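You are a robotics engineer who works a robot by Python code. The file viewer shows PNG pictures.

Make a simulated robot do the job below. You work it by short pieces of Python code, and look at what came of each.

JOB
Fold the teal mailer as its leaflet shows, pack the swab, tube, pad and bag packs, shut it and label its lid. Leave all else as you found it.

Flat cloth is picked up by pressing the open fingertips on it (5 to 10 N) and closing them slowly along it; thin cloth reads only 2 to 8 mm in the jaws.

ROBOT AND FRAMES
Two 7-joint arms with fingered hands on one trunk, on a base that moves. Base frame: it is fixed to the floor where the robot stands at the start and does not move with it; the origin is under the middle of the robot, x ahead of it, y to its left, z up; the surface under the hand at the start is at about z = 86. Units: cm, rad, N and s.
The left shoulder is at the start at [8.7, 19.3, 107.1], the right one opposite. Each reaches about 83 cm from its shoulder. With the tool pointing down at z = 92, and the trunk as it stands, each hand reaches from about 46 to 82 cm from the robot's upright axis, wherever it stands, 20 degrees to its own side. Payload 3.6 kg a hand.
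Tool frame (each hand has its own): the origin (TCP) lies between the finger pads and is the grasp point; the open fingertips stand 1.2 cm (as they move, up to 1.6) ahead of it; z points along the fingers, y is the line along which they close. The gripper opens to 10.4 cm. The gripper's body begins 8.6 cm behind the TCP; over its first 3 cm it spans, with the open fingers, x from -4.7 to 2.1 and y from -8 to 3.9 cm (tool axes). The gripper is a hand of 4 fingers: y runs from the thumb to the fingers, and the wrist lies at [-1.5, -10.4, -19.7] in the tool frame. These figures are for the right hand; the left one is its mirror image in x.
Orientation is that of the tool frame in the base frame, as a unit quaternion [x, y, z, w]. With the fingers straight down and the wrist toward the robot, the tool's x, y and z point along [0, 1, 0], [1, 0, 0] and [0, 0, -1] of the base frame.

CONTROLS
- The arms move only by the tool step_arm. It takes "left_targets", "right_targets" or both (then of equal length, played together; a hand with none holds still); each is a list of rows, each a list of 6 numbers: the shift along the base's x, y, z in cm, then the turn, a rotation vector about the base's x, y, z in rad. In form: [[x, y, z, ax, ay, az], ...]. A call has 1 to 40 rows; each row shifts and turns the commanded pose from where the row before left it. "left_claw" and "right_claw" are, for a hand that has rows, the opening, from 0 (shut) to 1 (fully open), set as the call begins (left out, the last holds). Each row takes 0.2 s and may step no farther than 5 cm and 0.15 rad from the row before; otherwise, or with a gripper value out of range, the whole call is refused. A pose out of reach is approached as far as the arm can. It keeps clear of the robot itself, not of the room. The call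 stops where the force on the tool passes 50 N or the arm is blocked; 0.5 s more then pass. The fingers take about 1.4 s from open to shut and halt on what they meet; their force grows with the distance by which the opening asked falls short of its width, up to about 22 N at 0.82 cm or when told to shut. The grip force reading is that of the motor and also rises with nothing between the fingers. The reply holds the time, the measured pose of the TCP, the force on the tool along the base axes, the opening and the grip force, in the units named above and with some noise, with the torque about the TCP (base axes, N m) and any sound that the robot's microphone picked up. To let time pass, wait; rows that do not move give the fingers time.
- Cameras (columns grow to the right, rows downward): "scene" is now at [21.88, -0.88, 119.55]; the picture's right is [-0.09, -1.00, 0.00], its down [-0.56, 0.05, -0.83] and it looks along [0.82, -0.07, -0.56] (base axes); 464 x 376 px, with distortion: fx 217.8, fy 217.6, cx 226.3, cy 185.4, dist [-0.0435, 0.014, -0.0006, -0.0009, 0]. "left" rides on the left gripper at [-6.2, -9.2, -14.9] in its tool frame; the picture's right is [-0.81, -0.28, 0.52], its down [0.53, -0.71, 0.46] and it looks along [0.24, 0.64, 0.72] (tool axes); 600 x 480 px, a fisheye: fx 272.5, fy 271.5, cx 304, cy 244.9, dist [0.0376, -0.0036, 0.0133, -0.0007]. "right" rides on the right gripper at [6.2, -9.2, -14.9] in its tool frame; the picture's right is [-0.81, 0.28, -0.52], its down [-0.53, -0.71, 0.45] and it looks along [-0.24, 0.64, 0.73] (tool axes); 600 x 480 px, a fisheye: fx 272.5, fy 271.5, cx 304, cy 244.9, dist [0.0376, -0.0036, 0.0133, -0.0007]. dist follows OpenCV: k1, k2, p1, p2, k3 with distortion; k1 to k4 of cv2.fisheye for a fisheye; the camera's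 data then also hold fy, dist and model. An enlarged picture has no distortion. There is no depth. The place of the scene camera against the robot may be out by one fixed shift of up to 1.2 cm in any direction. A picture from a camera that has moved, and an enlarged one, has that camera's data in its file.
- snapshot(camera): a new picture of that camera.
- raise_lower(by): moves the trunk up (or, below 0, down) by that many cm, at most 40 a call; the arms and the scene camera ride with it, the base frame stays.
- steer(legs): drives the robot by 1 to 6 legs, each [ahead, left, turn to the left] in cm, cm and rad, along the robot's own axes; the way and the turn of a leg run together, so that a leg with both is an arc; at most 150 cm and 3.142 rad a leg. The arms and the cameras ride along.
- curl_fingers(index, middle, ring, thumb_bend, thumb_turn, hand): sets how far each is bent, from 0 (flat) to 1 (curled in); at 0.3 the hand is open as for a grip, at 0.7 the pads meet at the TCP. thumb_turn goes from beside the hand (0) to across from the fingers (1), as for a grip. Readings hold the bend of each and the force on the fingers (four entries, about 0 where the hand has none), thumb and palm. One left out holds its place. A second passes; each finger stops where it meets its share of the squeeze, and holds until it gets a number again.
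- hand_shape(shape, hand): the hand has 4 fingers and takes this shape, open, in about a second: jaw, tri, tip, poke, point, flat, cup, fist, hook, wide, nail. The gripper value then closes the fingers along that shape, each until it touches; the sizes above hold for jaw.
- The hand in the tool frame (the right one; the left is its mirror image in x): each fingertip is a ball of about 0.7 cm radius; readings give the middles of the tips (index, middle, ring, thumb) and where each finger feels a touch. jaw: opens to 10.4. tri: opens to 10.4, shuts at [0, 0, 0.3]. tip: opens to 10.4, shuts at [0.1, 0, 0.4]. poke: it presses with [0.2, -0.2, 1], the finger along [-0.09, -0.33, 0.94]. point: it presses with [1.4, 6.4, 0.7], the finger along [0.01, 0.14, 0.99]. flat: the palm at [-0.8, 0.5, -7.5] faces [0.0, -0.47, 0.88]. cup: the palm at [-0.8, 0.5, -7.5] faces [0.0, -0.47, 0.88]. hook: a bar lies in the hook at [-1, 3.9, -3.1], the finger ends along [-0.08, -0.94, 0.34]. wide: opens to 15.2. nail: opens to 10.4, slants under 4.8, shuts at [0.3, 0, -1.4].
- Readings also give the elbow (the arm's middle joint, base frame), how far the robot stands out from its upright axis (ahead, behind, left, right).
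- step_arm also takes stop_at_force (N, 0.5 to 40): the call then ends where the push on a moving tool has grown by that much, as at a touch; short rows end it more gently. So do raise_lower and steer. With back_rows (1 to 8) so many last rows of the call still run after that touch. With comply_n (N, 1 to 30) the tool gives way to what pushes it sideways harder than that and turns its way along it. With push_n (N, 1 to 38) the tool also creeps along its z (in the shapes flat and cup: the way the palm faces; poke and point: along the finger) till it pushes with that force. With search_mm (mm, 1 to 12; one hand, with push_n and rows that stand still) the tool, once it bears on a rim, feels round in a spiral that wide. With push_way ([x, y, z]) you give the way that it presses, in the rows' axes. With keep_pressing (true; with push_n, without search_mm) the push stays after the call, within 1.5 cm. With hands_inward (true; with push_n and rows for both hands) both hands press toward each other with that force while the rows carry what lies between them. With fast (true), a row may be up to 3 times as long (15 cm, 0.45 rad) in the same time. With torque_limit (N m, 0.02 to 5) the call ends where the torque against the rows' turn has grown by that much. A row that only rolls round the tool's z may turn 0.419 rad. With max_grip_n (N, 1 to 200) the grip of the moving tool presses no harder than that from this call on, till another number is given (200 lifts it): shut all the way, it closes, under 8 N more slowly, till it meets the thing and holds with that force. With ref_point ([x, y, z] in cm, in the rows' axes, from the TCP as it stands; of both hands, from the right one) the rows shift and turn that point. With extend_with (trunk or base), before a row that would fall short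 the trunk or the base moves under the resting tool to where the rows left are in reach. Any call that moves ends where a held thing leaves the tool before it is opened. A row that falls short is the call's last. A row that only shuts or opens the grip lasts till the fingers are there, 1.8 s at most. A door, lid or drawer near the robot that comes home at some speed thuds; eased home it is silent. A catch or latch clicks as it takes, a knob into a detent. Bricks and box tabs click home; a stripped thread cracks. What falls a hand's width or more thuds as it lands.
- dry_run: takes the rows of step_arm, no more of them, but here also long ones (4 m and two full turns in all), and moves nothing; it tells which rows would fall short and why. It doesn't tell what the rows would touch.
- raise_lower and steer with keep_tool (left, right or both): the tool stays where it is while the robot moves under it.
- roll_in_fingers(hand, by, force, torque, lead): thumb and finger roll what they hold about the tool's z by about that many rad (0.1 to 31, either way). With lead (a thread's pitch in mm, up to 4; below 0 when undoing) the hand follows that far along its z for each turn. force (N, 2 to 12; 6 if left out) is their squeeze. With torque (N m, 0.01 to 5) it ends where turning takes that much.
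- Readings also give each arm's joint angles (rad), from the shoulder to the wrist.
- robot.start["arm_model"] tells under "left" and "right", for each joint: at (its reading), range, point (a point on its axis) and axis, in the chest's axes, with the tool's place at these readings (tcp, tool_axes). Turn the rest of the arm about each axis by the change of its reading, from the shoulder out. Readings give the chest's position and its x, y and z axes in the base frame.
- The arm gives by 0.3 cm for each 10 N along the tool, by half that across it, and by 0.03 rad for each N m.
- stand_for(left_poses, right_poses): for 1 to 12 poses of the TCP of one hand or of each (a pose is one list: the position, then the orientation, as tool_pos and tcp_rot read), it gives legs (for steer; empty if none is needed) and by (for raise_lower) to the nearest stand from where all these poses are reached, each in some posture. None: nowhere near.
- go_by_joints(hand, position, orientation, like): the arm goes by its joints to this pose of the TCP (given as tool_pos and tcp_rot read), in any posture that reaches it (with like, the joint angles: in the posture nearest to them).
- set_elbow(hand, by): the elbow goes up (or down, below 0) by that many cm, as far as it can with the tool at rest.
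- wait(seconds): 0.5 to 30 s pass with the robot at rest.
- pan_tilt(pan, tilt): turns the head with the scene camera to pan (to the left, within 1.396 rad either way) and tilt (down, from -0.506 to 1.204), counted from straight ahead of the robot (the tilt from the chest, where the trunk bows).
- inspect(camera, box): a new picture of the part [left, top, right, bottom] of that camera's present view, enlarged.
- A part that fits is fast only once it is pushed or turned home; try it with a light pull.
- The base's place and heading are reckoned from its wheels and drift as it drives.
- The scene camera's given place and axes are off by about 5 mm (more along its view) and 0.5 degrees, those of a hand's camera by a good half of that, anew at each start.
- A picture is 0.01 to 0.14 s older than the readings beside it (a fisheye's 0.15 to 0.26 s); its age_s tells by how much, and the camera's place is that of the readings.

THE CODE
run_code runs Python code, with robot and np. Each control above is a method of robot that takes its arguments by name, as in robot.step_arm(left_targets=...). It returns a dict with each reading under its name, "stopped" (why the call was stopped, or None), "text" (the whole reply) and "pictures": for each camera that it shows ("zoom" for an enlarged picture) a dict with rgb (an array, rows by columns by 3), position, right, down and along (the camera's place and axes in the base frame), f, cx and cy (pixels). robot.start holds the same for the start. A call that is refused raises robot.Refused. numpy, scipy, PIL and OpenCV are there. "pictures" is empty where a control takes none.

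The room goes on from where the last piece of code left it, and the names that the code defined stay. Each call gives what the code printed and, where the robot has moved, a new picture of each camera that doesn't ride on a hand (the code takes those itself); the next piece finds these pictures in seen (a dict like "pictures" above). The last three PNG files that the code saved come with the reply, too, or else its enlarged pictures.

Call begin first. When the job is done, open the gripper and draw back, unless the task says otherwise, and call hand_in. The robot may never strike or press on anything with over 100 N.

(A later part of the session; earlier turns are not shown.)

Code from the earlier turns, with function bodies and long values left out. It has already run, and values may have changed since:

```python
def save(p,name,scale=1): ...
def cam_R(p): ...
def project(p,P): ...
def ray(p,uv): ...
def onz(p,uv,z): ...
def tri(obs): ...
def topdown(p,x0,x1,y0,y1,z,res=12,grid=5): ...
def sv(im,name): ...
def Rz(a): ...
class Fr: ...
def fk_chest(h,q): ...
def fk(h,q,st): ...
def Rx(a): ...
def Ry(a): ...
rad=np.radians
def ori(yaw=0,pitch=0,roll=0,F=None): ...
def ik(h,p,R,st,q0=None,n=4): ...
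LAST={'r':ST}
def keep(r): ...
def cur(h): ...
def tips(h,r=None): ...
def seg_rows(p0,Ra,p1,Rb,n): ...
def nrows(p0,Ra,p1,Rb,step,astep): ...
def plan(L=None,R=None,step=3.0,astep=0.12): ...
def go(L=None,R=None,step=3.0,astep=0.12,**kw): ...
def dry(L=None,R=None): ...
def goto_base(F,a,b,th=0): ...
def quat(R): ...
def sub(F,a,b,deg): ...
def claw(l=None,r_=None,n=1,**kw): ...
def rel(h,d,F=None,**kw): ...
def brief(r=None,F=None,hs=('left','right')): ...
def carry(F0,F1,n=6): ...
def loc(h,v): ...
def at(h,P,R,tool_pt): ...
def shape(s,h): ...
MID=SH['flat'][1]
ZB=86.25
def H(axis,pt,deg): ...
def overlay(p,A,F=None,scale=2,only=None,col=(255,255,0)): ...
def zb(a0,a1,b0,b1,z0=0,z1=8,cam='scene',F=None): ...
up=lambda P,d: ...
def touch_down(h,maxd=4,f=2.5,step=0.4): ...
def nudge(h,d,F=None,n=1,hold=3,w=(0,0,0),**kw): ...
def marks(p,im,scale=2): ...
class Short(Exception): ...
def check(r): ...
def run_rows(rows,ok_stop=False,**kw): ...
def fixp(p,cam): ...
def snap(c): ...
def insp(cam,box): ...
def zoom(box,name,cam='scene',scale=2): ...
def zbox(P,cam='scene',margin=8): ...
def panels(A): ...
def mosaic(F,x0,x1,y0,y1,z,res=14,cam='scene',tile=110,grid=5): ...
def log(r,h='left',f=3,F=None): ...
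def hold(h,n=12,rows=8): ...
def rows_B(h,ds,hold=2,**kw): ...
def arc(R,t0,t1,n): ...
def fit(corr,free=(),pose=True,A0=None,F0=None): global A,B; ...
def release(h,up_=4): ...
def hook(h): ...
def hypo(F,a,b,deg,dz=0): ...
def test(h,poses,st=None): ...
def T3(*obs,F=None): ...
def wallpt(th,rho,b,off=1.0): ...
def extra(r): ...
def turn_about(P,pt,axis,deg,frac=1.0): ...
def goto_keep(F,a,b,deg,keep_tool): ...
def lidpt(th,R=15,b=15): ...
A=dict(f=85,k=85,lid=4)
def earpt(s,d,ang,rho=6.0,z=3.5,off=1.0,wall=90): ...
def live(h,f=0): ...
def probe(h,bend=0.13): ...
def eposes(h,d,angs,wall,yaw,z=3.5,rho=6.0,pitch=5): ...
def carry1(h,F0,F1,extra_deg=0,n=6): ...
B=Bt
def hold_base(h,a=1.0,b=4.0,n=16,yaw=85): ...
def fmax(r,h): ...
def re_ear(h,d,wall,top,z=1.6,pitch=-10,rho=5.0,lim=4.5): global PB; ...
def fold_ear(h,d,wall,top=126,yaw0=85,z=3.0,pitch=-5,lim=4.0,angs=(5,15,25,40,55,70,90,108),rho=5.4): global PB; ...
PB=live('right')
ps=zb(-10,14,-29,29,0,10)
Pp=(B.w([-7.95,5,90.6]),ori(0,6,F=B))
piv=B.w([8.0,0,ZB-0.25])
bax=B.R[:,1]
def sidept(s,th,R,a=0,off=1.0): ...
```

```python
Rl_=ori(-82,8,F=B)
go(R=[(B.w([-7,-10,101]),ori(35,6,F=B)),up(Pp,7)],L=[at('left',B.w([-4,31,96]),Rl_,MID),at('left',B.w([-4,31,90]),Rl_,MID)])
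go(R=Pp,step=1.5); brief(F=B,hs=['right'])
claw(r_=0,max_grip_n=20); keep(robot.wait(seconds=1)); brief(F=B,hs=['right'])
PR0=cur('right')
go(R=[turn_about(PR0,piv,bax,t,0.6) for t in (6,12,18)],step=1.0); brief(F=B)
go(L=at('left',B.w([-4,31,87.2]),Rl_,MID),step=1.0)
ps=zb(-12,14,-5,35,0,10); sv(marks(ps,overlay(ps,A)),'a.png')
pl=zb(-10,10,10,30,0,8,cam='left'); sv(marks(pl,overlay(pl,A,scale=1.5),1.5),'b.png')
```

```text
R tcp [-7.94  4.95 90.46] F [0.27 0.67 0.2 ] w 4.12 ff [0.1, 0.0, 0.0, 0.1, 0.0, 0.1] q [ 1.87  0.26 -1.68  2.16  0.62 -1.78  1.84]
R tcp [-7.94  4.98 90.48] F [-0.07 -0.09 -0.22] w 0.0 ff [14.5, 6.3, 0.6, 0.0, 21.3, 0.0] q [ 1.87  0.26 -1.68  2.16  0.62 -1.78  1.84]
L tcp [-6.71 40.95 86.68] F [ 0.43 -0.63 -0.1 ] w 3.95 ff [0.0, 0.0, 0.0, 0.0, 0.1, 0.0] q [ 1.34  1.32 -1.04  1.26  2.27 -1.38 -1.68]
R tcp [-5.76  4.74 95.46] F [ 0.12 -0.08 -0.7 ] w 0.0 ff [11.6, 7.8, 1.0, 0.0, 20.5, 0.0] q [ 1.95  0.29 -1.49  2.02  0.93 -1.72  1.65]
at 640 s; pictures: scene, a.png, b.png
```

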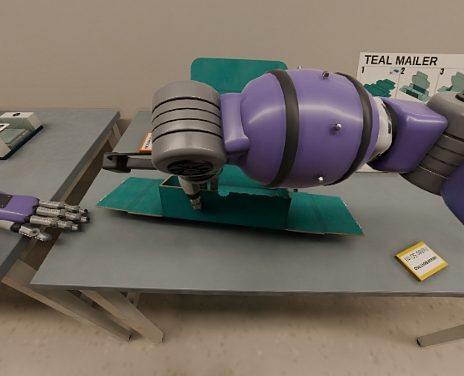

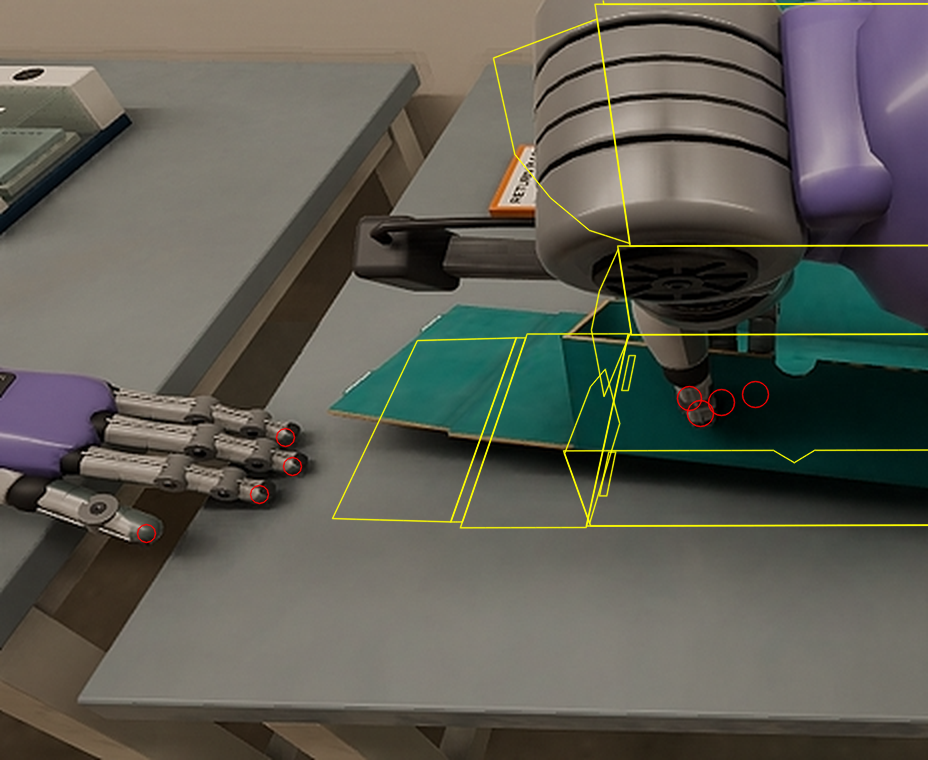

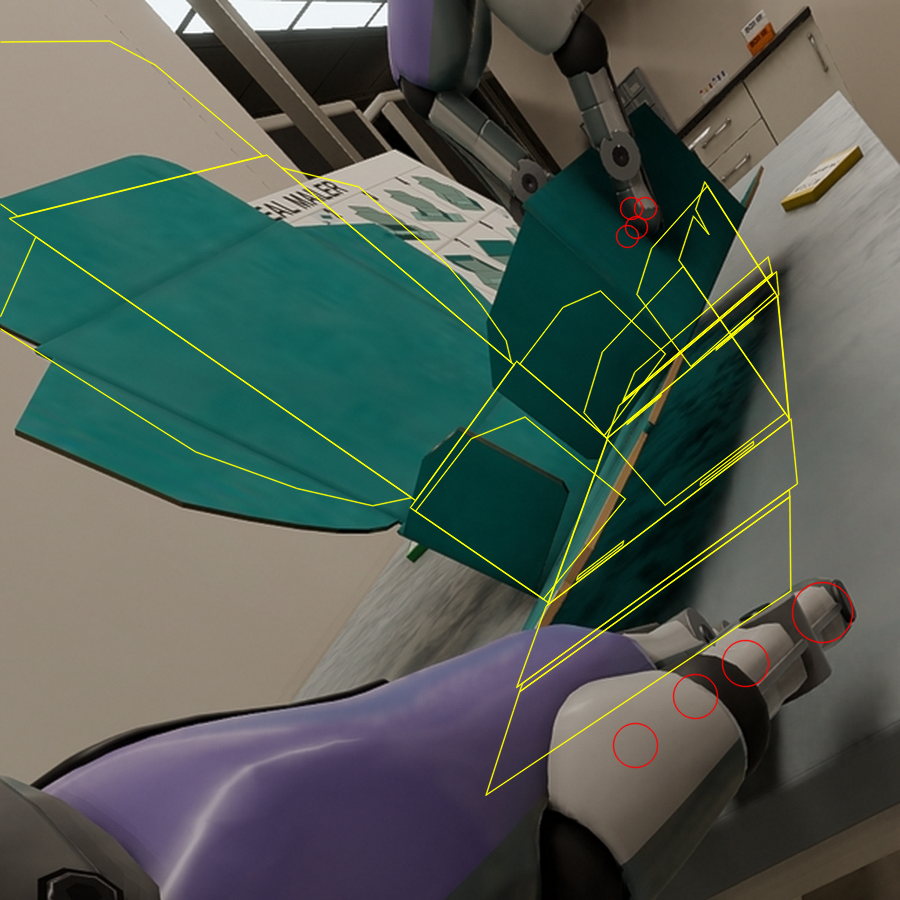

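```python
r=go(L=at('left',B.w([-3.5,18.8,87.2]),ori(-85,8,F=B),MID),step=1.0); log(r,'left',1)
for t in (10,4,0):
    r=go(R=turn_about(PR0,piv,bax,t,0.6),step=0.8); brief(F=B)
r=nudge('right',[0,0,-0.25]); brief(F=B)
ps=zb(-12,14,-15,35,0,10); sv(marks(ps,overlay(ps,A)),'a.png')
pl=zb(-10,10,5,30,0,8,cam='left'); sv(marks(pl,overlay(pl,A,scale=1.5),1.5),'b.png')
pr=zb(-10,10,5,30,0,8,cam='right'); sv(marks(pr,overlay(pr,A,scale=1.5),1.5),'c.png')
```

```text
tip [-3.38 19.02 86.65] F [-0.34  0.65  0.4 ] ff [0.1, 0.3, 0.4, 0.0, 0.1, 0.0] touch [[3.21, 3.27, -8.62]] other [11.7, 10.1, 1.8, 0.0, 23.4, 0.1]
L tcp [-5.37 29.01 83.52] F [ 0.22 -0.06  0.  ] w 3.95 ff [0.0, 0.3, 0.5, 0.0, 0.0, 0.1] q [ 1.35  1.22 -1.13  1.53  2.15 -1.13 -1.48]
R tcp [-6.9   5.1  93.19] F [0.16 0.24 0.4 ] w 0.0 ff [11.3, 9.8, 1.4, 0.0, 21.7, 0.0] q [ 1.91  0.28 -1.57  2.09  0.79 -1.74  1.75]
L tcp [-5.37 28.99 83.51] F [-0.67 -0.24  0.2 ] w 3.95 ff [0.0, 1.4, 0.0, 0.0, 0.0, 0.0] q [ 1.35  1.22 -1.13  1.53  2.15 -1.13 -1.48]
R tcp [-7.37  4.98 91.64] F [ 0.31 -0.04  0.8 ] w 0.0 ff [11.9, 9.7, 1.0, 0.0, 21.5, 0.0] q [ 1.89  0.27 -1.63  2.13  0.69 -1.76  1.8 ]
L tcp [-5.53 29.06 83.58] F [-0.04  1.22 -1.6 ] w 3.95 ff [0.0, 1.5, 0.0, 0.0, 0.1, 0.1] q [ 1.35  1.22 -1.13  1.54  2.15 -1.13 -1.47]
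R tcp [-8.19  5.05 90.49] F [ 0.43 -0.12  2.7 ] w 0.0 ff [11.6, 10.2, 1.4, 0.0, 21.7, 0.0] q [ 1.89  0.26 -1.7   2.17  0.62 -1.77  1.86]
L tcp [-5.54 29.04 83.61] F [-0.06  0.48 -0.81] w 3.98 ff [0.0, 1.0, 0.1, 0.1, 0.1, 0.0] q [ 1.35  1.22 -1.13  1.54  2.15 -1.13 -1.47]
R tcp [-8.19  5.06 90.45] F [ 0.54 -0.98  8.83] w 0.0 ff [12.0, 10.9, 1.3, 0.0, 23.1, 0.1] q [ 1.88  0.26 -1.7   2.17  0.61 -1.77  1.86]
at 648 s; pictures: scene, a.png, b.png, c.png
```

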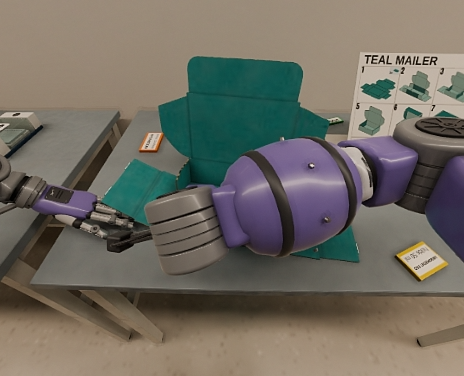

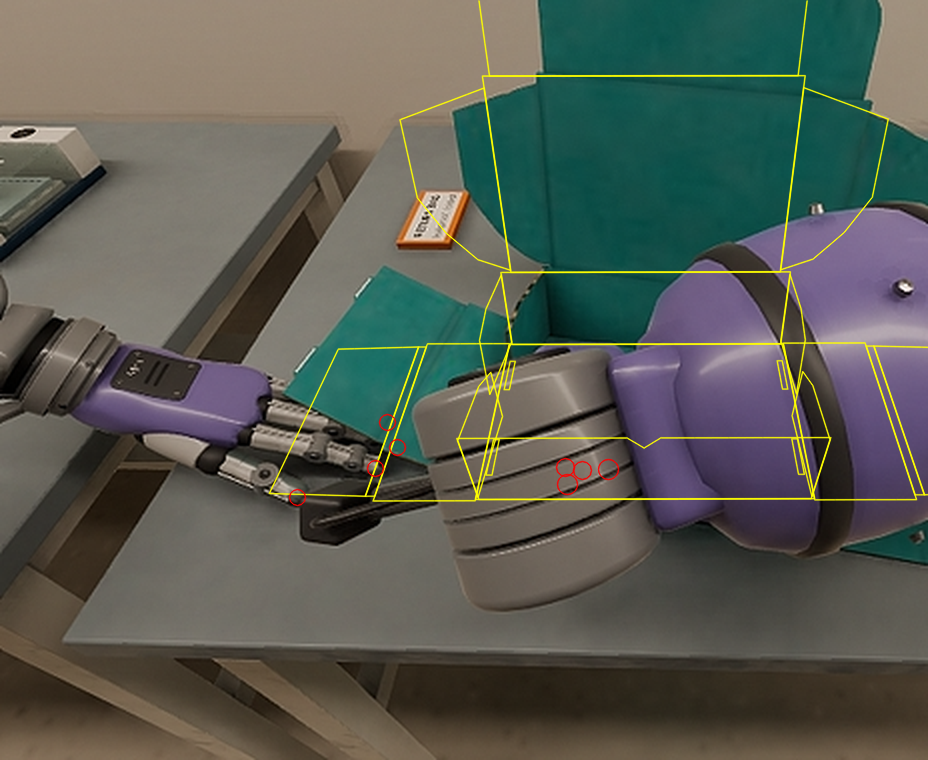

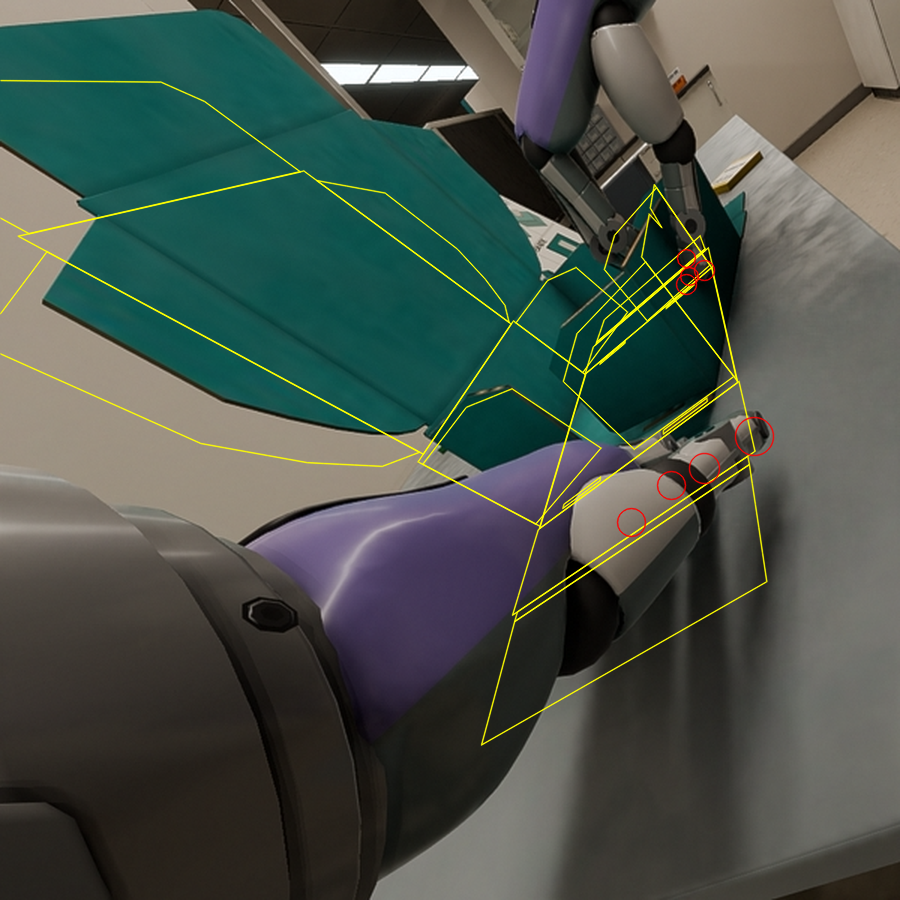

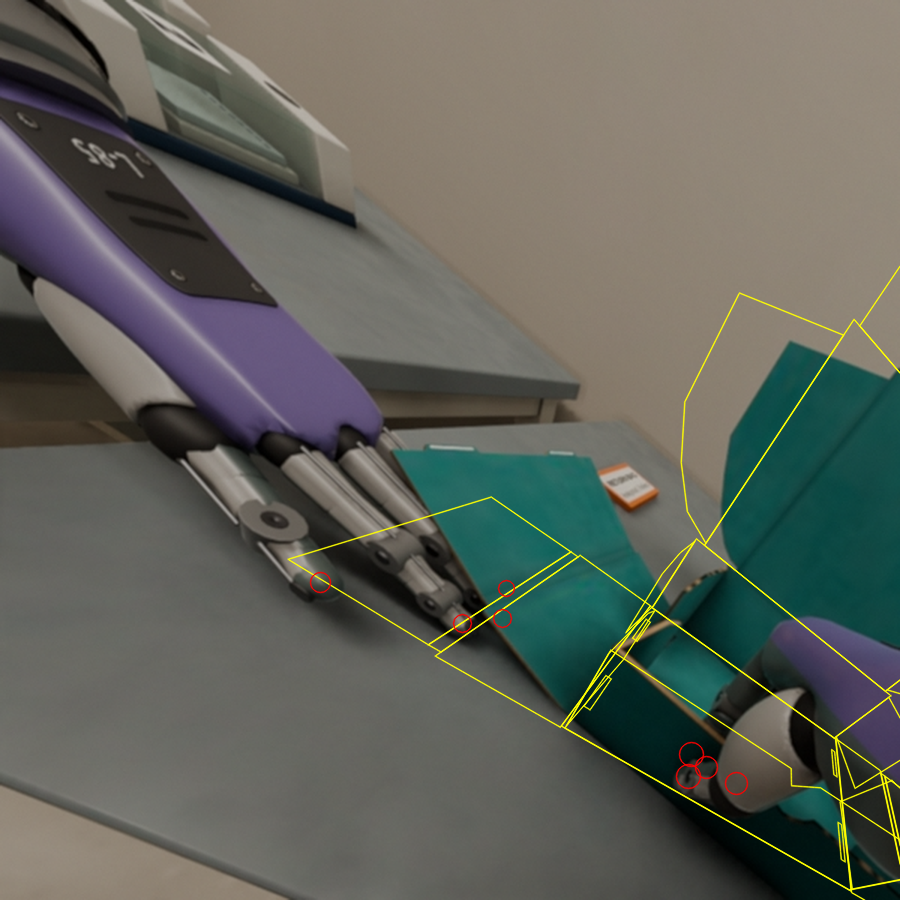

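```python
B0=B
fit([(ps,2,'iL',1,(285,396)),(ps,2,'iL',2,(384,266)),(ps,2,'lid',2,(536,72)),(ps,2,'lid',1,(872,101)),(ps,2,'base',2,(548,337)),
     (pr,1.5,'iL',1,(393,450)),(pr,1.5,'iL',2,(593,458)),(pr,1.5,'f',5,(615,651)),(pl,1.5,'lid',2,(77,202)),(pl,1.5,'iR',1,(746,196))],free=['oL','sL','k'],A0={**A,'oL':15})
print(B.l(tips('left')), B.l(tips('right')))
```

```text
shift [ -1.46  -1.37 -10.23] {'oL': np.float64(11.4), 'sL': np.float64(32.8), 'k': np.float64(81.6)} res 12.5
B in T [ 16.5  -38.24] -8.7
[[ -8.06  20.26  87.08]
 [ -5.81  19.67  86.79]
 [ -3.89  21.35  87.09]
 [-12.12  23.29  88.9 ]] [[-7.37  5.55 90.12]
 [-7.42  4.37 90.13]
 [-7.37  2.55 90.63]
 [-8.64  5.1  90.05]]
at 648 s; pictures: none, as the robot has not moved
```

```python
r=go(L=at('left',B.w([-2.5,19.3,87.0]),ori(-90,8,F=B),MID),step=0.8); log(r,'left',1)
for th,pt in ((20,12),(32,14),(45,12),(58,10),(68,8)):
    r=go(L=at('left',sidept(1,th,6.3,-2.5),ori(-90,pt,F=B),MID),step=0.8); print(th,end=' '); log(r,'left',1); print('   R',np.array(r['right_wrist_force'])@B.R)
    if fmax(r,'left')>6: break
AA={**A,'oL':th,'sL':0}
ps=zb(-12,14,-15,35,0,15); sv(marks(ps,overlay(ps,AA)),'a.png')
pr=zb(-10,10,5,25,0,15,cam='right'); sv(marks(pr,overlay(pr,AA,scale=1.5),1.5),'c.png')
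```

```text
tip [-2.76 19.08 87.14] F [ 0.48  0.95 -0.1 ] ff [0.0, 1.3, 0.0, 0.0, 0.0, 0.0] touch [[1.05, 7.84, -5.97]] other [11.9, 6.7, 2.4, 0.0, 20.6, 0.0]
20 tip [-1.92 18.89 87.  ] F [-0.35  0.61 -0.4 ] ff [0.1, 1.2, 0.0, 0.1, 0.0, 0.1] touch [[1.42, 7.84, -5.67]] other [13.5, 6.0, 1.9, 0.1, 20.9, 0.1]
   R [ 1.35 -0.97  8.7 ]
32 tip [-2.5  18.63 87.85] F [-0.52  1.3  -0.9 ] ff [0.0, 1.2, 0.0, 0.0, 0.0, 0.1] touch [[1.01, 7.71, -5.51]] other [13.6, 6.3, 1.7, 0.0, 21.1, 0.0]
   R [ 0.35 -2.23  7.9 ]
45 tip [-2.76 18.05 89.23] F [ 0.46  0.72 -1.8 ] ff [0.3, 0.6, 0.6, 0.0, 0.0, 0.1] touch [[0.91, 9.55, -3.06], [2.83, 9.97, -2.7]] other [11.3, 7.6, 3.0, 0.0, 21.1, 0.0]
   R [0.41 0.59 6.5 ]
58 tip [-3.17 16.98 90.6 ] F [ 0.71  0.93 -1.2 ] ff [0.0, 1.7, 0.1, 0.1, 0.0, 0.1] touch [[0.66, 10.87, -1.83]] other [9.3, 7.0, 3.7, 0.0, 20.0, 0.0]
   R [0.02 0.22 7.  ]
68 tip [-2.85 15.62 91.32] F [ 1.    1.26 -1.4 ] ff [0.1, 2.2, 0.0, 0.1, 0.0, 0.1] touch [[0.62, 11.15, -1.53]] other [11.6, 6.2, 2.8, 0.0, 20.8, 0.0]
   R [-0.46 -0.72  6.9 ]
at 655 s; pictures: scene, a.png, c.png
```

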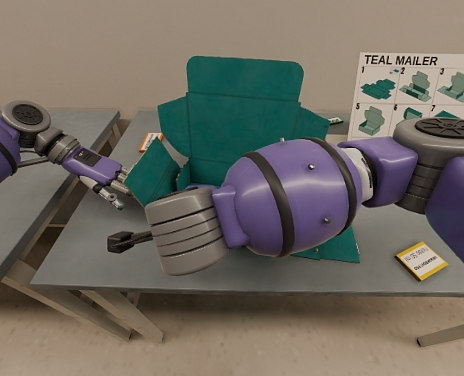

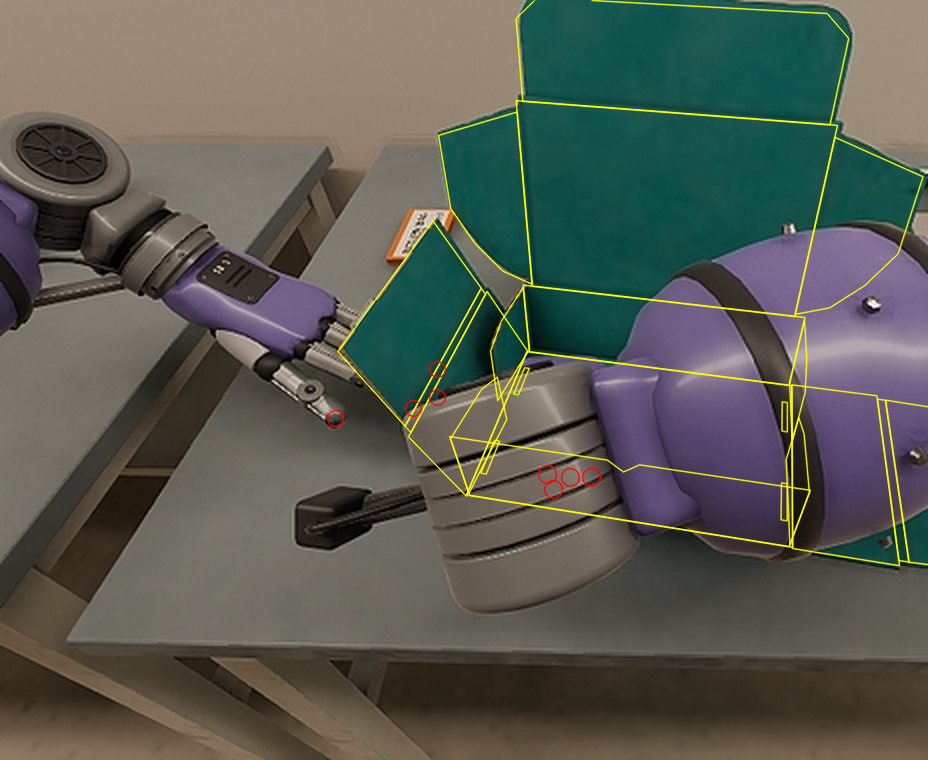

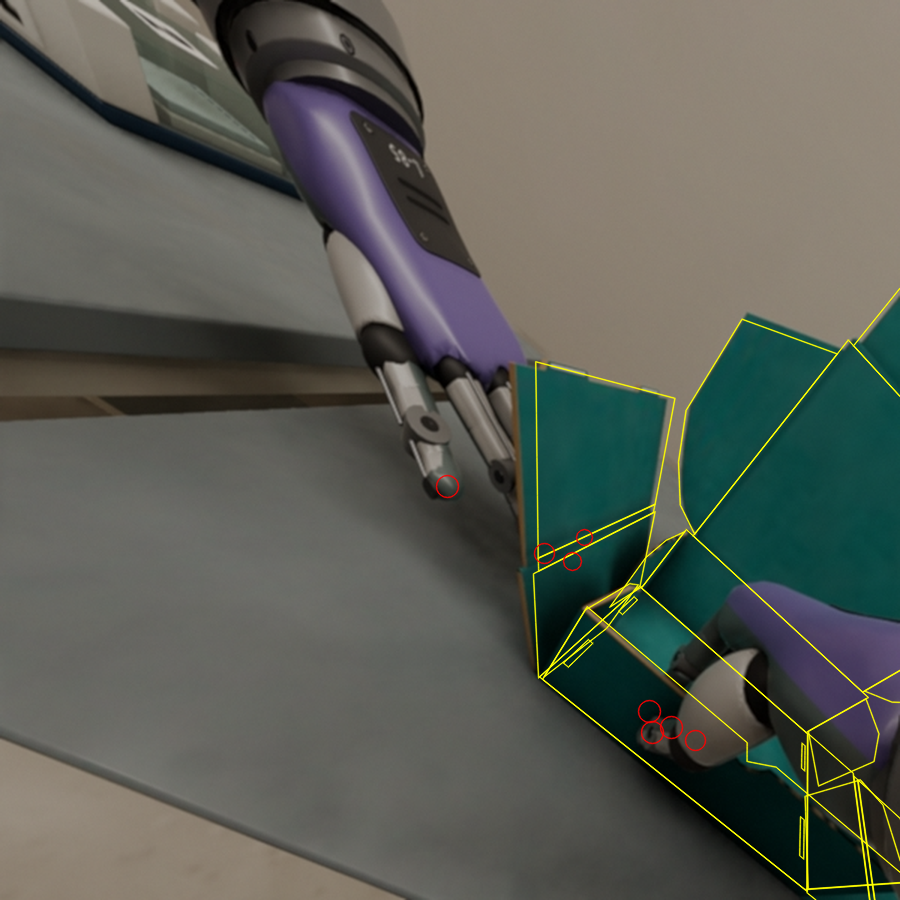

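```python
for th in (78,86,91):
    r=go(L=at('left',sidept(1,th,6.3,-2.0),ori(-90,6,F=B),live('left',1)),step=0.8); print(th,end=' '); log(r,'left',1)
    if fmax(r,'left')>5: break
keep(robot.wait(seconds=2))
AA={**A,'oL':90,'sL':0}
pr=zb(-10,10,5,20,0,15,cam='right'); sv(marks(pr,overlay(pr,AA,scale=1.5),1.5),'c.png')
pl=zb(-10,10,10,18,0,15,cam='left'); sv(marks(pl,overlay(pl,AA,scale=1.5),1.5),'b.png')
go(L=[at('left',sidept(1,t,6.3,-2.0),ori(-90,6,F=B),MID) for t in (75,60,48)]+[at('left',B.w([-3,27,91]),ori(-90,6,F=B),MID),at('left',B.w([-3,29,100]),ori(-85,6,F=B),MID)],step=1.2)
nudge('right',[0,0,0.3],hold=1); claw(r_=0.4); keep(robot.wait(seconds=0.5)); nudge('right',[0.5,0,8],F=B,n=4,hold=0)
go(R=(B.w([-5,-20,101]),ori(55,0,F=B))); claw(r_=0.75)
ps=zb(-12,14,-29,29,0,20); sv(overlay(ps,{**A,'oL':55,'sL':0}),'a.png')
```

```text
78 tip [-1.64 15.27 91.48] F [ 0.04  0.98 -0.7 ] ff [0.1, 0.5, 1.2, 0.0, 0.1, 0.0] touch [[0.65, 10.5, -0.82], [2.76, 10.35, -1.91]] other [11.4, 7.0, 3.1, 0.0, 21.1, 0.1]
86 tip [-1.71 13.34 93.22] F [0.48 1.49 0.  ] ff [0.0, 1.1, 0.0, 0.0, 0.1, 0.0] touch [[0.66, 11.2, -1.59]] other [11.8, 6.7, 2.8, 0.0, 21.7, 0.0]
91 tip [-2.12 13.39 92.59] F [-0.68  3.06 -0.2 ] ff [0.0, 2.3, 0.1, 0.0, 0.1, 0.1] touch [[0.74, 11.26, -1.58]] other [11.8, 6.8, 2.9, 0.0, 21.6, 0.0]
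at 672 s; pictures: scene, c.png, b.png, a.png
```

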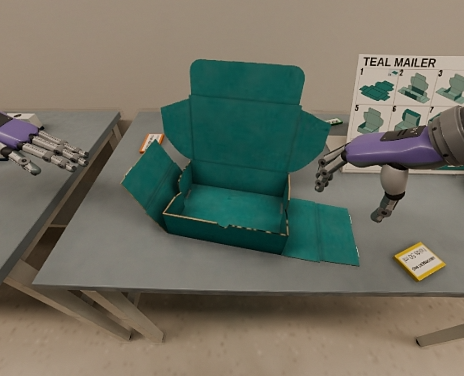

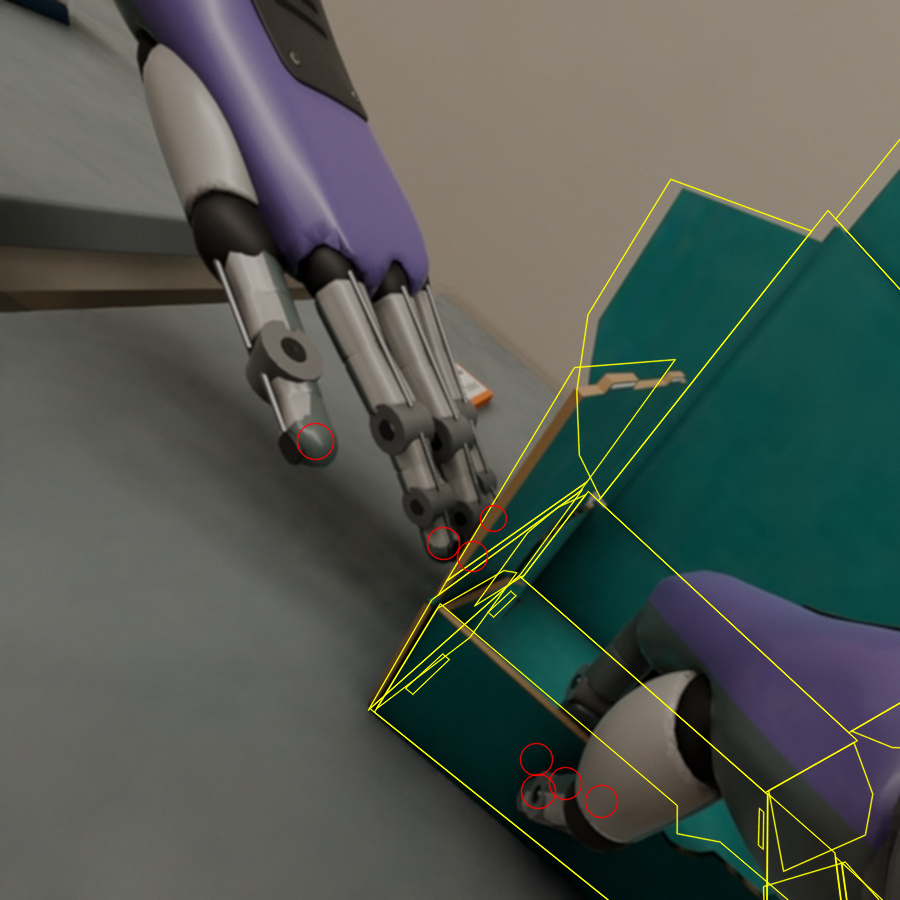

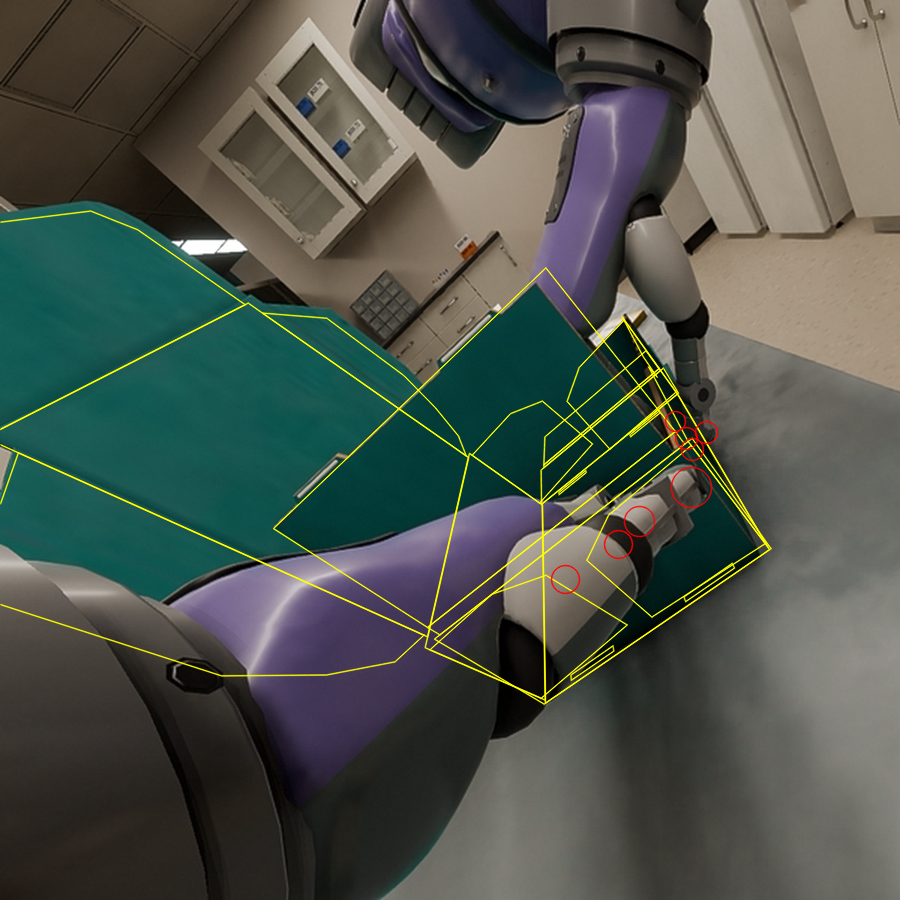

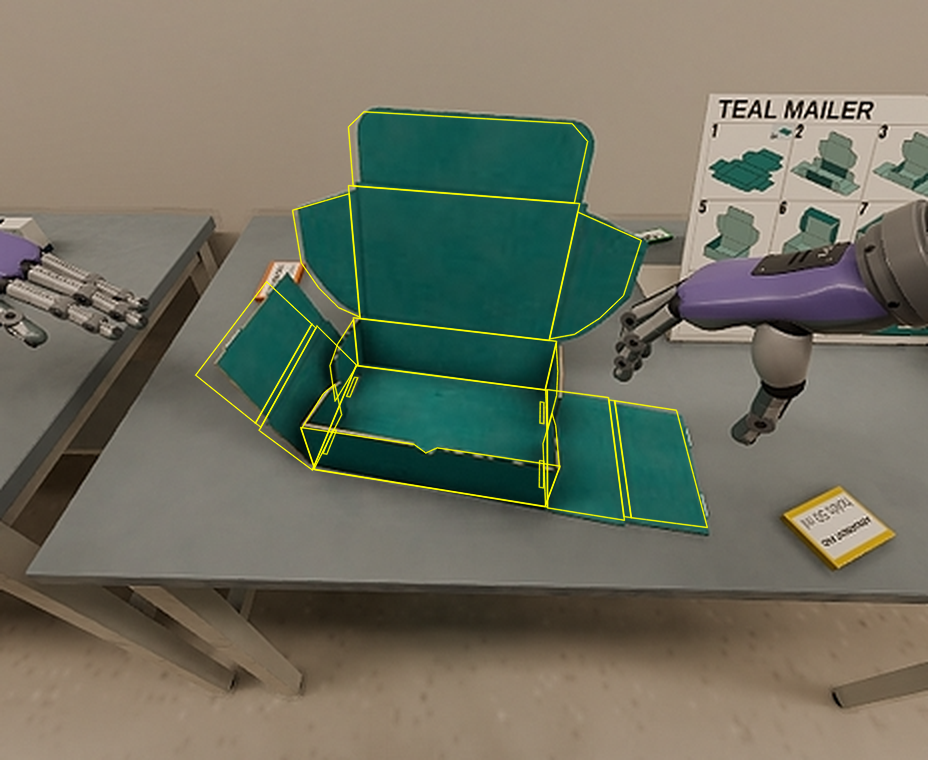

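```python
fit([(ps,2,'iR',1,(708,534)),(ps,2,'iR',2,(680,412)),(ps,2,'iL',1,(215,366)),(ps,2,'iL',2,(284,272)),(ps,2,'lid',2,(354,184)),(ps,2,'lid',1,(587,206)),(ps,2,'f',5,(304,430)),(ps,2,'f',1,(559,470))],free=['oL','sL','k','f'],A0={**A,'oL':58,'sL':0})
shape('flat','right'); keep(robot.curl_fingers(hand='right',index=0.02,middle=0.02,ring=0.02))
shape('jaw','left'); claw(0.4)
Pp=(B.w([-7.95,-5,90.6]),ori(0,6,F=B)); piv=B.w([8.0,0,ZB-0.25]); bax=B.R[:,1]
test('left',[(B.w([-8,10,104]),ori(-35,6,F=B)),up(Pp,7),Pp,turn_about(Pp,piv,bax,18,0.6)])
Rr_=ori(90,8,F=B)
test('right',[at('right',B.w([-3,-32,z]),Rr_,MID) for z in (96,87)])
```

```text
shift [ 0.07 -0.3  -1.22] {'oL': np.float64(67.2), 'sL': np.float64(-8.0), 'k': np.float64(82.2), 'f': np.float64(88.2)} res 2.6
B in T [ 16.53 -38.55] -10.0
left [ -8.  10. 104.] ok 0.19 [ 1.85  1.07 -1.13  2.32  1.35 -1.14  0.47]
left [-7.95 -5.   97.6 ] ok 0.20 [ 2.08  0.33 -1.64  2.31  0.82 -1.67  1.77]
left [-7.95 -5.   90.6 ] ok 0.24 [ 1.91  0.33 -1.76  2.27  0.58 -1.64  1.78]
left [-5.75 -5.   95.3 ] ok 0.40 [ 2.08  0.33 -1.65  2.11  1.   -1.52  1.62]
right [ -4.14 -42.25  92.52] ok 0.47 [ 1.79  1.63 -1.54  1.57  2.4  -1.31 -1.64]
right [ -4.14 -42.25  83.52] ok 0.39 [ 1.4   1.52 -1.41  1.46  2.48 -1.15 -1.86]
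at 677 s; pictures: scene
```

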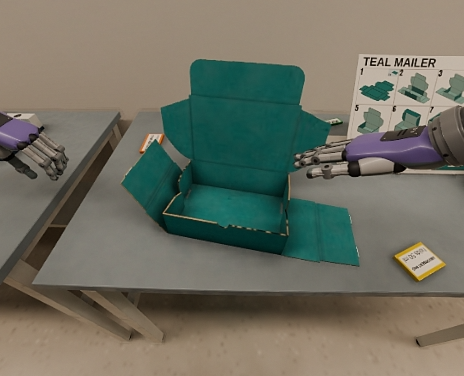

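```python
Rr_=ori(88,8,F=B)
go(R=[at('right',B.w([-2,-30,99]),Rr_,MID),at('right',B.w([-1,-32.5,91]),Rr_,MID)])
go(L=[(B.w([-7,24,105]),ori(-55,6,F=B)),(B.w([-7,10,104.5]),ori(-35,6,F=B)),(B.w([-7.5,-2,102]),ori(-8,6,F=B)),up(Pp,7)])
go(L=Pp,step=1.5); brief(F=B,hs=['left'])
claw(0,max_grip_n=20); keep(robot.wait(seconds=1)); brief(F=B,hs=['left'])
PL0=cur('left')
go(L=[turn_about(PL0,piv,bax,t,0.6) for t in (6,12,18)],step=1.0); brief(F=B)
ps=zb(-12,14,-35,15,0,10); sv(marks(ps,overlay(ps,A)),'a.png')
pr=zb(-10,10,-30,-10,0,8,cam='right'); sv(marks(pr,overlay(pr,A,scale=1.5),1.5),'b.png')
pl=zb(-10,10,-32,-5,0,8,cam='left'); sv(marks(pl,overlay(pl,A,scale=1.5),1.5),'c.png')
```

```text
L tcp [-7.76 -4.88 90.41] F [-0.2   0.46  0.8 ] w 4.04 ff [0.0, 0.0, 0.1, 0.0, 0.0, 0.0] q [ 1.82  0.34 -1.65  2.27  0.55 -1.71  1.68]
L tcp [-7.76 -4.89 90.43] F [-0.18  0.06 -0.08] w 0.0 ff [13.3, 2.9, 3.0, 0.0, 19.4, 0.0] q [ 1.82  0.34 -1.65  2.27  0.55 -1.71  1.68]
L tcp [-5.53 -4.92 95.24] F [-0.39  0.92  0.1 ] w 0.0 ff [14.8, 2.1, 2.9, 0.0, 19.5, 0.0] q [ 1.92  0.32 -1.46  2.11  0.92 -1.68  1.5 ]
R tcp [ -2.39 -42.74  87.52] F [-0.03 -0.45 -0.1 ] w 3.85 ff [0.1, 0.1, 0.0, 0.0, 0.1, 0.0] q [ 1.81  1.56 -1.67  1.47  2.44 -1.23 -1.74]
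at 690 s; pictures: scene, a.png, b.png, c.png
```

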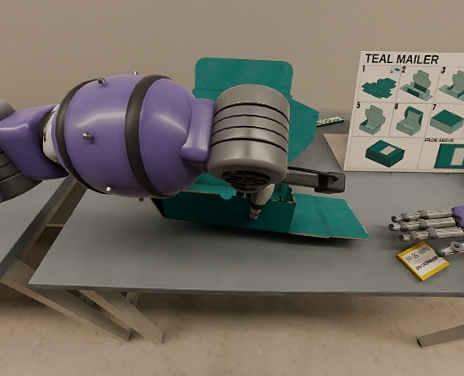

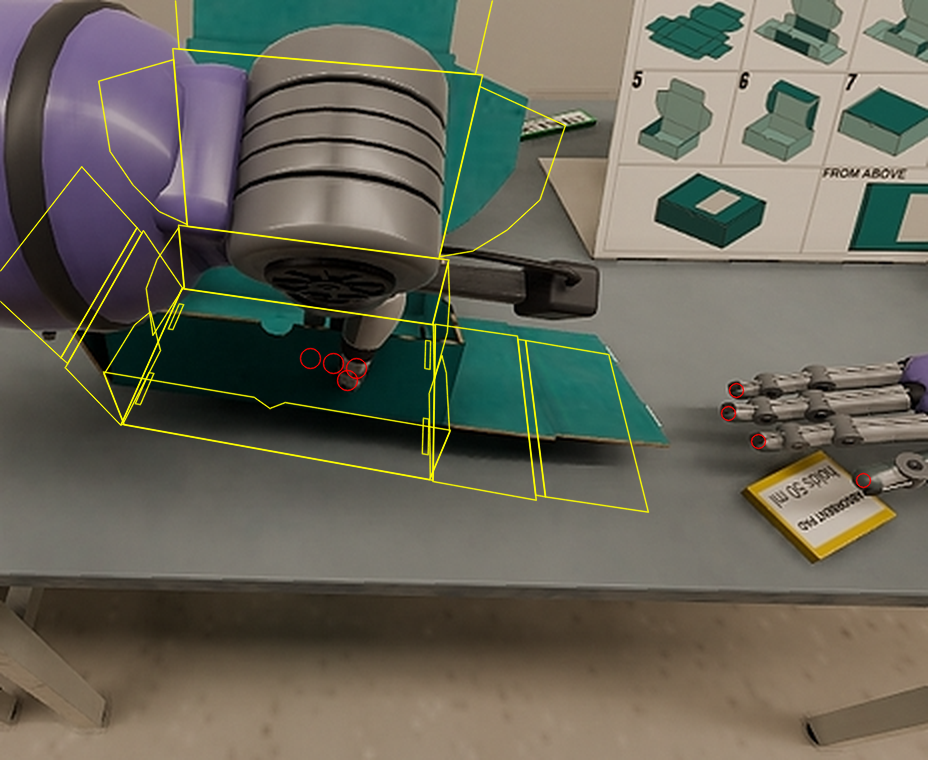

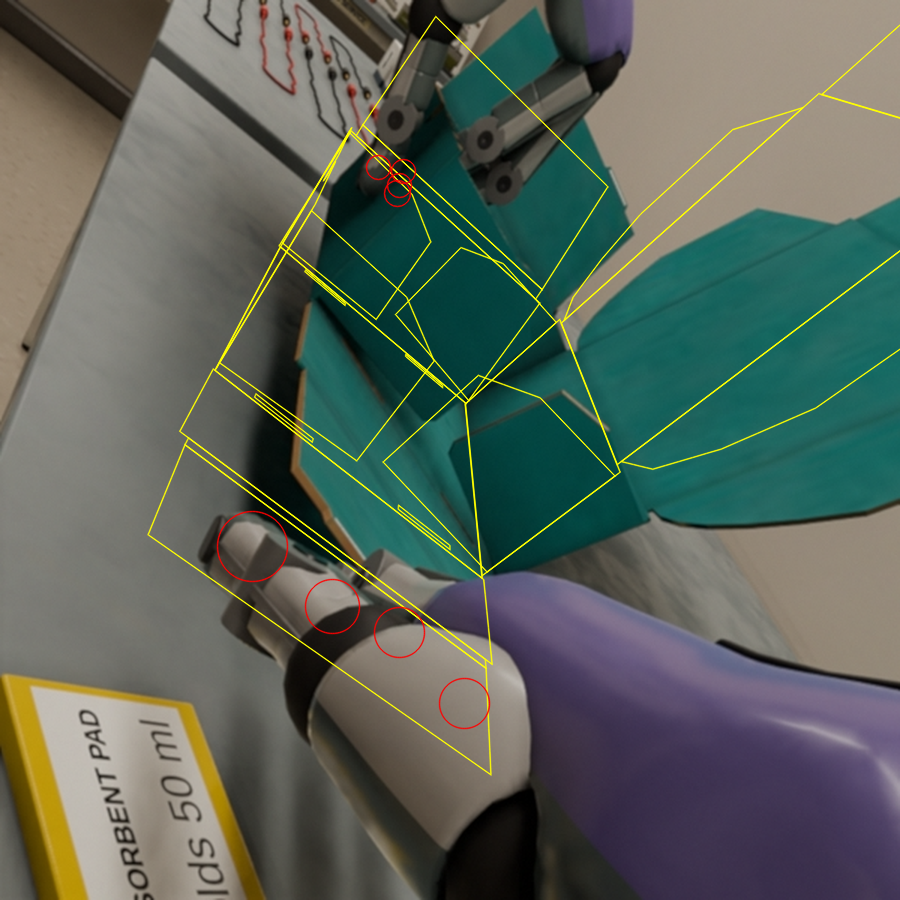

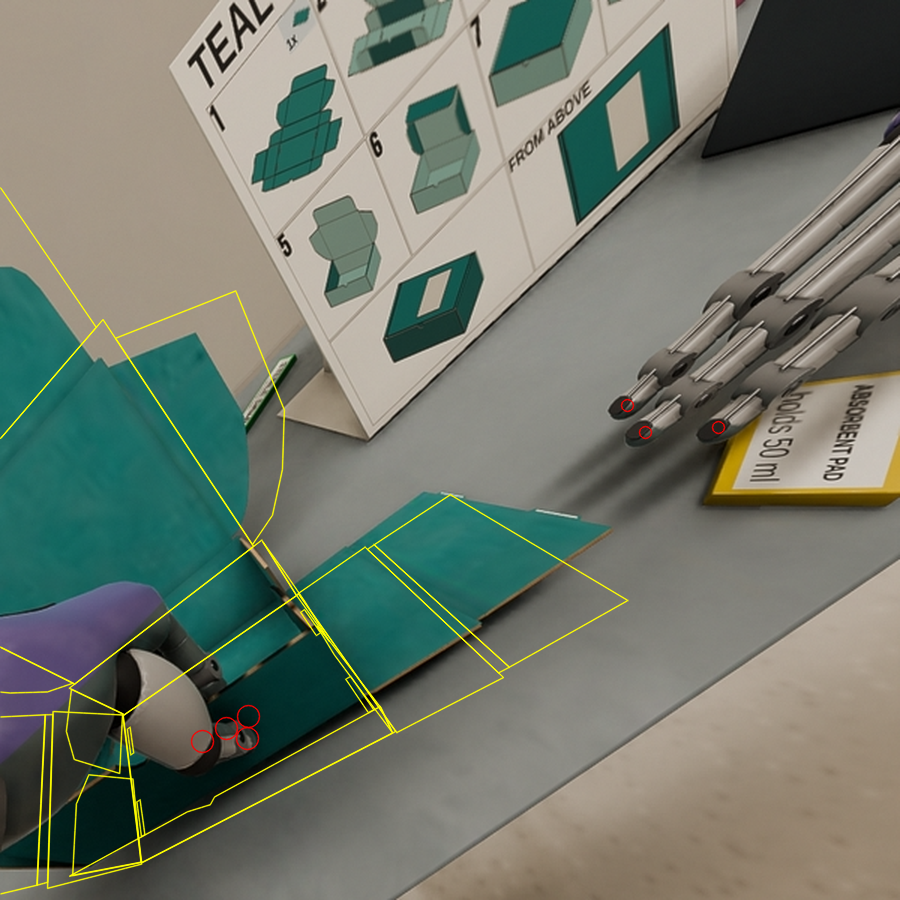

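```python
T3((ps,2,(667,441)),(pr,1.5,(293,468)),(pl,1.5,(610,528))); T3((ps,2,(607,336)),(pl,1.5,(424,493)))
r=go(R=[at('right',B.w([-2.5,-30.5,88.6]),Rr_,MID),at('right',B.w([-2.5,-28,87.5]),Rr_,MID)],step=0.8); log(r,'right',1)
r=go(R=at('right',B.w([-2,-19,87.2]),Rr_,MID),step=1.0); log(r,'right',1)
for t in (10,4,0):
    r=go(L=turn_about(PL0,piv,bax,t,0.6),step=0.8); brief(F=B)
r=nudge('left',[0,0,-0.25]); brief(F=B)
ps=zb(-12,14,-35,15,0,20); sv(marks(ps,overlay(ps,A)),'a.png')
pl=zb(-10,10,-32,-5,0,8,cam='left'); sv(marks(pl,overlay(pl,A,scale=1.5),1.5),'c.png')
```

```text
[ -4.74 -27.32  90.82] [0.4, 0.28, 0.15]
[ 20.12 -33.85  75.04] [0.36, 0.36]
tip [ -3.   -27.83  87.38] F [-0.76  0.   -0.2 ] ff [0.1, 0.0, 0.0, 0.0, 0.0, 0.0] touch None other [14.5, 1.7, 3.6, 0.1, 20.0, 0.1]
tip [ -2.04 -18.99  86.97] F [-0.46 -0.2  -1.3 ] ff [0.0, 0.0, 0.5, 0.1, 0.0, 0.0] touch [[-3.19, 3.72, -8.54]] other [16.0, 0.9, 3.0, 0.2, 19.9, 0.0]
L tcp [-6.84 -5.01 93.14] F [0.18 0.08 0.1 ] w 0.0 ff [14.6, 0.9, 3.0, 0.0, 18.3, 0.0] q [ 1.88  0.34 -1.54  2.2   0.77 -1.69  1.6 ]
R tcp [ -3.44 -29.27  83.62] F [-0.86 -0.8   0.  ] w 3.85 ff [0.0, 0.4, 0.0, 0.0, 0.1, 0.1] q [ 1.78  1.45 -1.75  1.8   2.3  -0.83 -1.46]
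L tcp [-7.41 -4.73 91.53] F [-0.33  0.51  0.  ] w 0.0 ff [14.9, 0.8, 2.5, 0.1, 17.8, 0.0] q [ 1.84  0.35 -1.61  2.26  0.62 -1.69  1.65]
R tcp [ -3.62 -29.25  83.7 ] F [-0.47  0.34  1.4 ] w 3.85 ff [0.1, 2.4, 0.0, 0.0, 0.1, 0.0] q [ 1.78  1.45 -1.74  1.8   2.31 -0.83 -1.46]
L tcp [-7.81 -5.1  90.55] F [1.08 0.78 1.6 ] w 0.0 ff [13.7, 0.9, 3.7, 0.0, 18.5, 0.1] q [ 1.82  0.34 -1.65  2.27  0.56 -1.7   1.68]
R tcp [ -3.57 -29.2   83.68] F [ 0.26 -0.87 -0.3 ] w 3.85 ff [0.0, 1.6, 0.0, 0.0, 0.0, 0.0] q [ 1.78  1.44 -1.75  1.8   2.3  -0.83 -1.45]
L tcp [-7.86 -4.93 90.47] F [ 0.09 -1.3   5.27] w 0.0 ff [14.2, 1.1, 4.1, 0.0, 19.2, 0.0] q [ 1.82  0.34 -1.66  2.27  0.55 -1.7   1.68]
R tcp [ -3.52 -29.19  83.7 ] F [ 0.47 -0.82 -1.  ] w 3.86 ff [1.1, 0.6, 0.0, 0.0, 0.0, 0.0] q [ 1.78  1.44 -1.74  1.8   2.31 -0.83 -1.46]
at 699 s; pictures: scene, a.png, c.png
```

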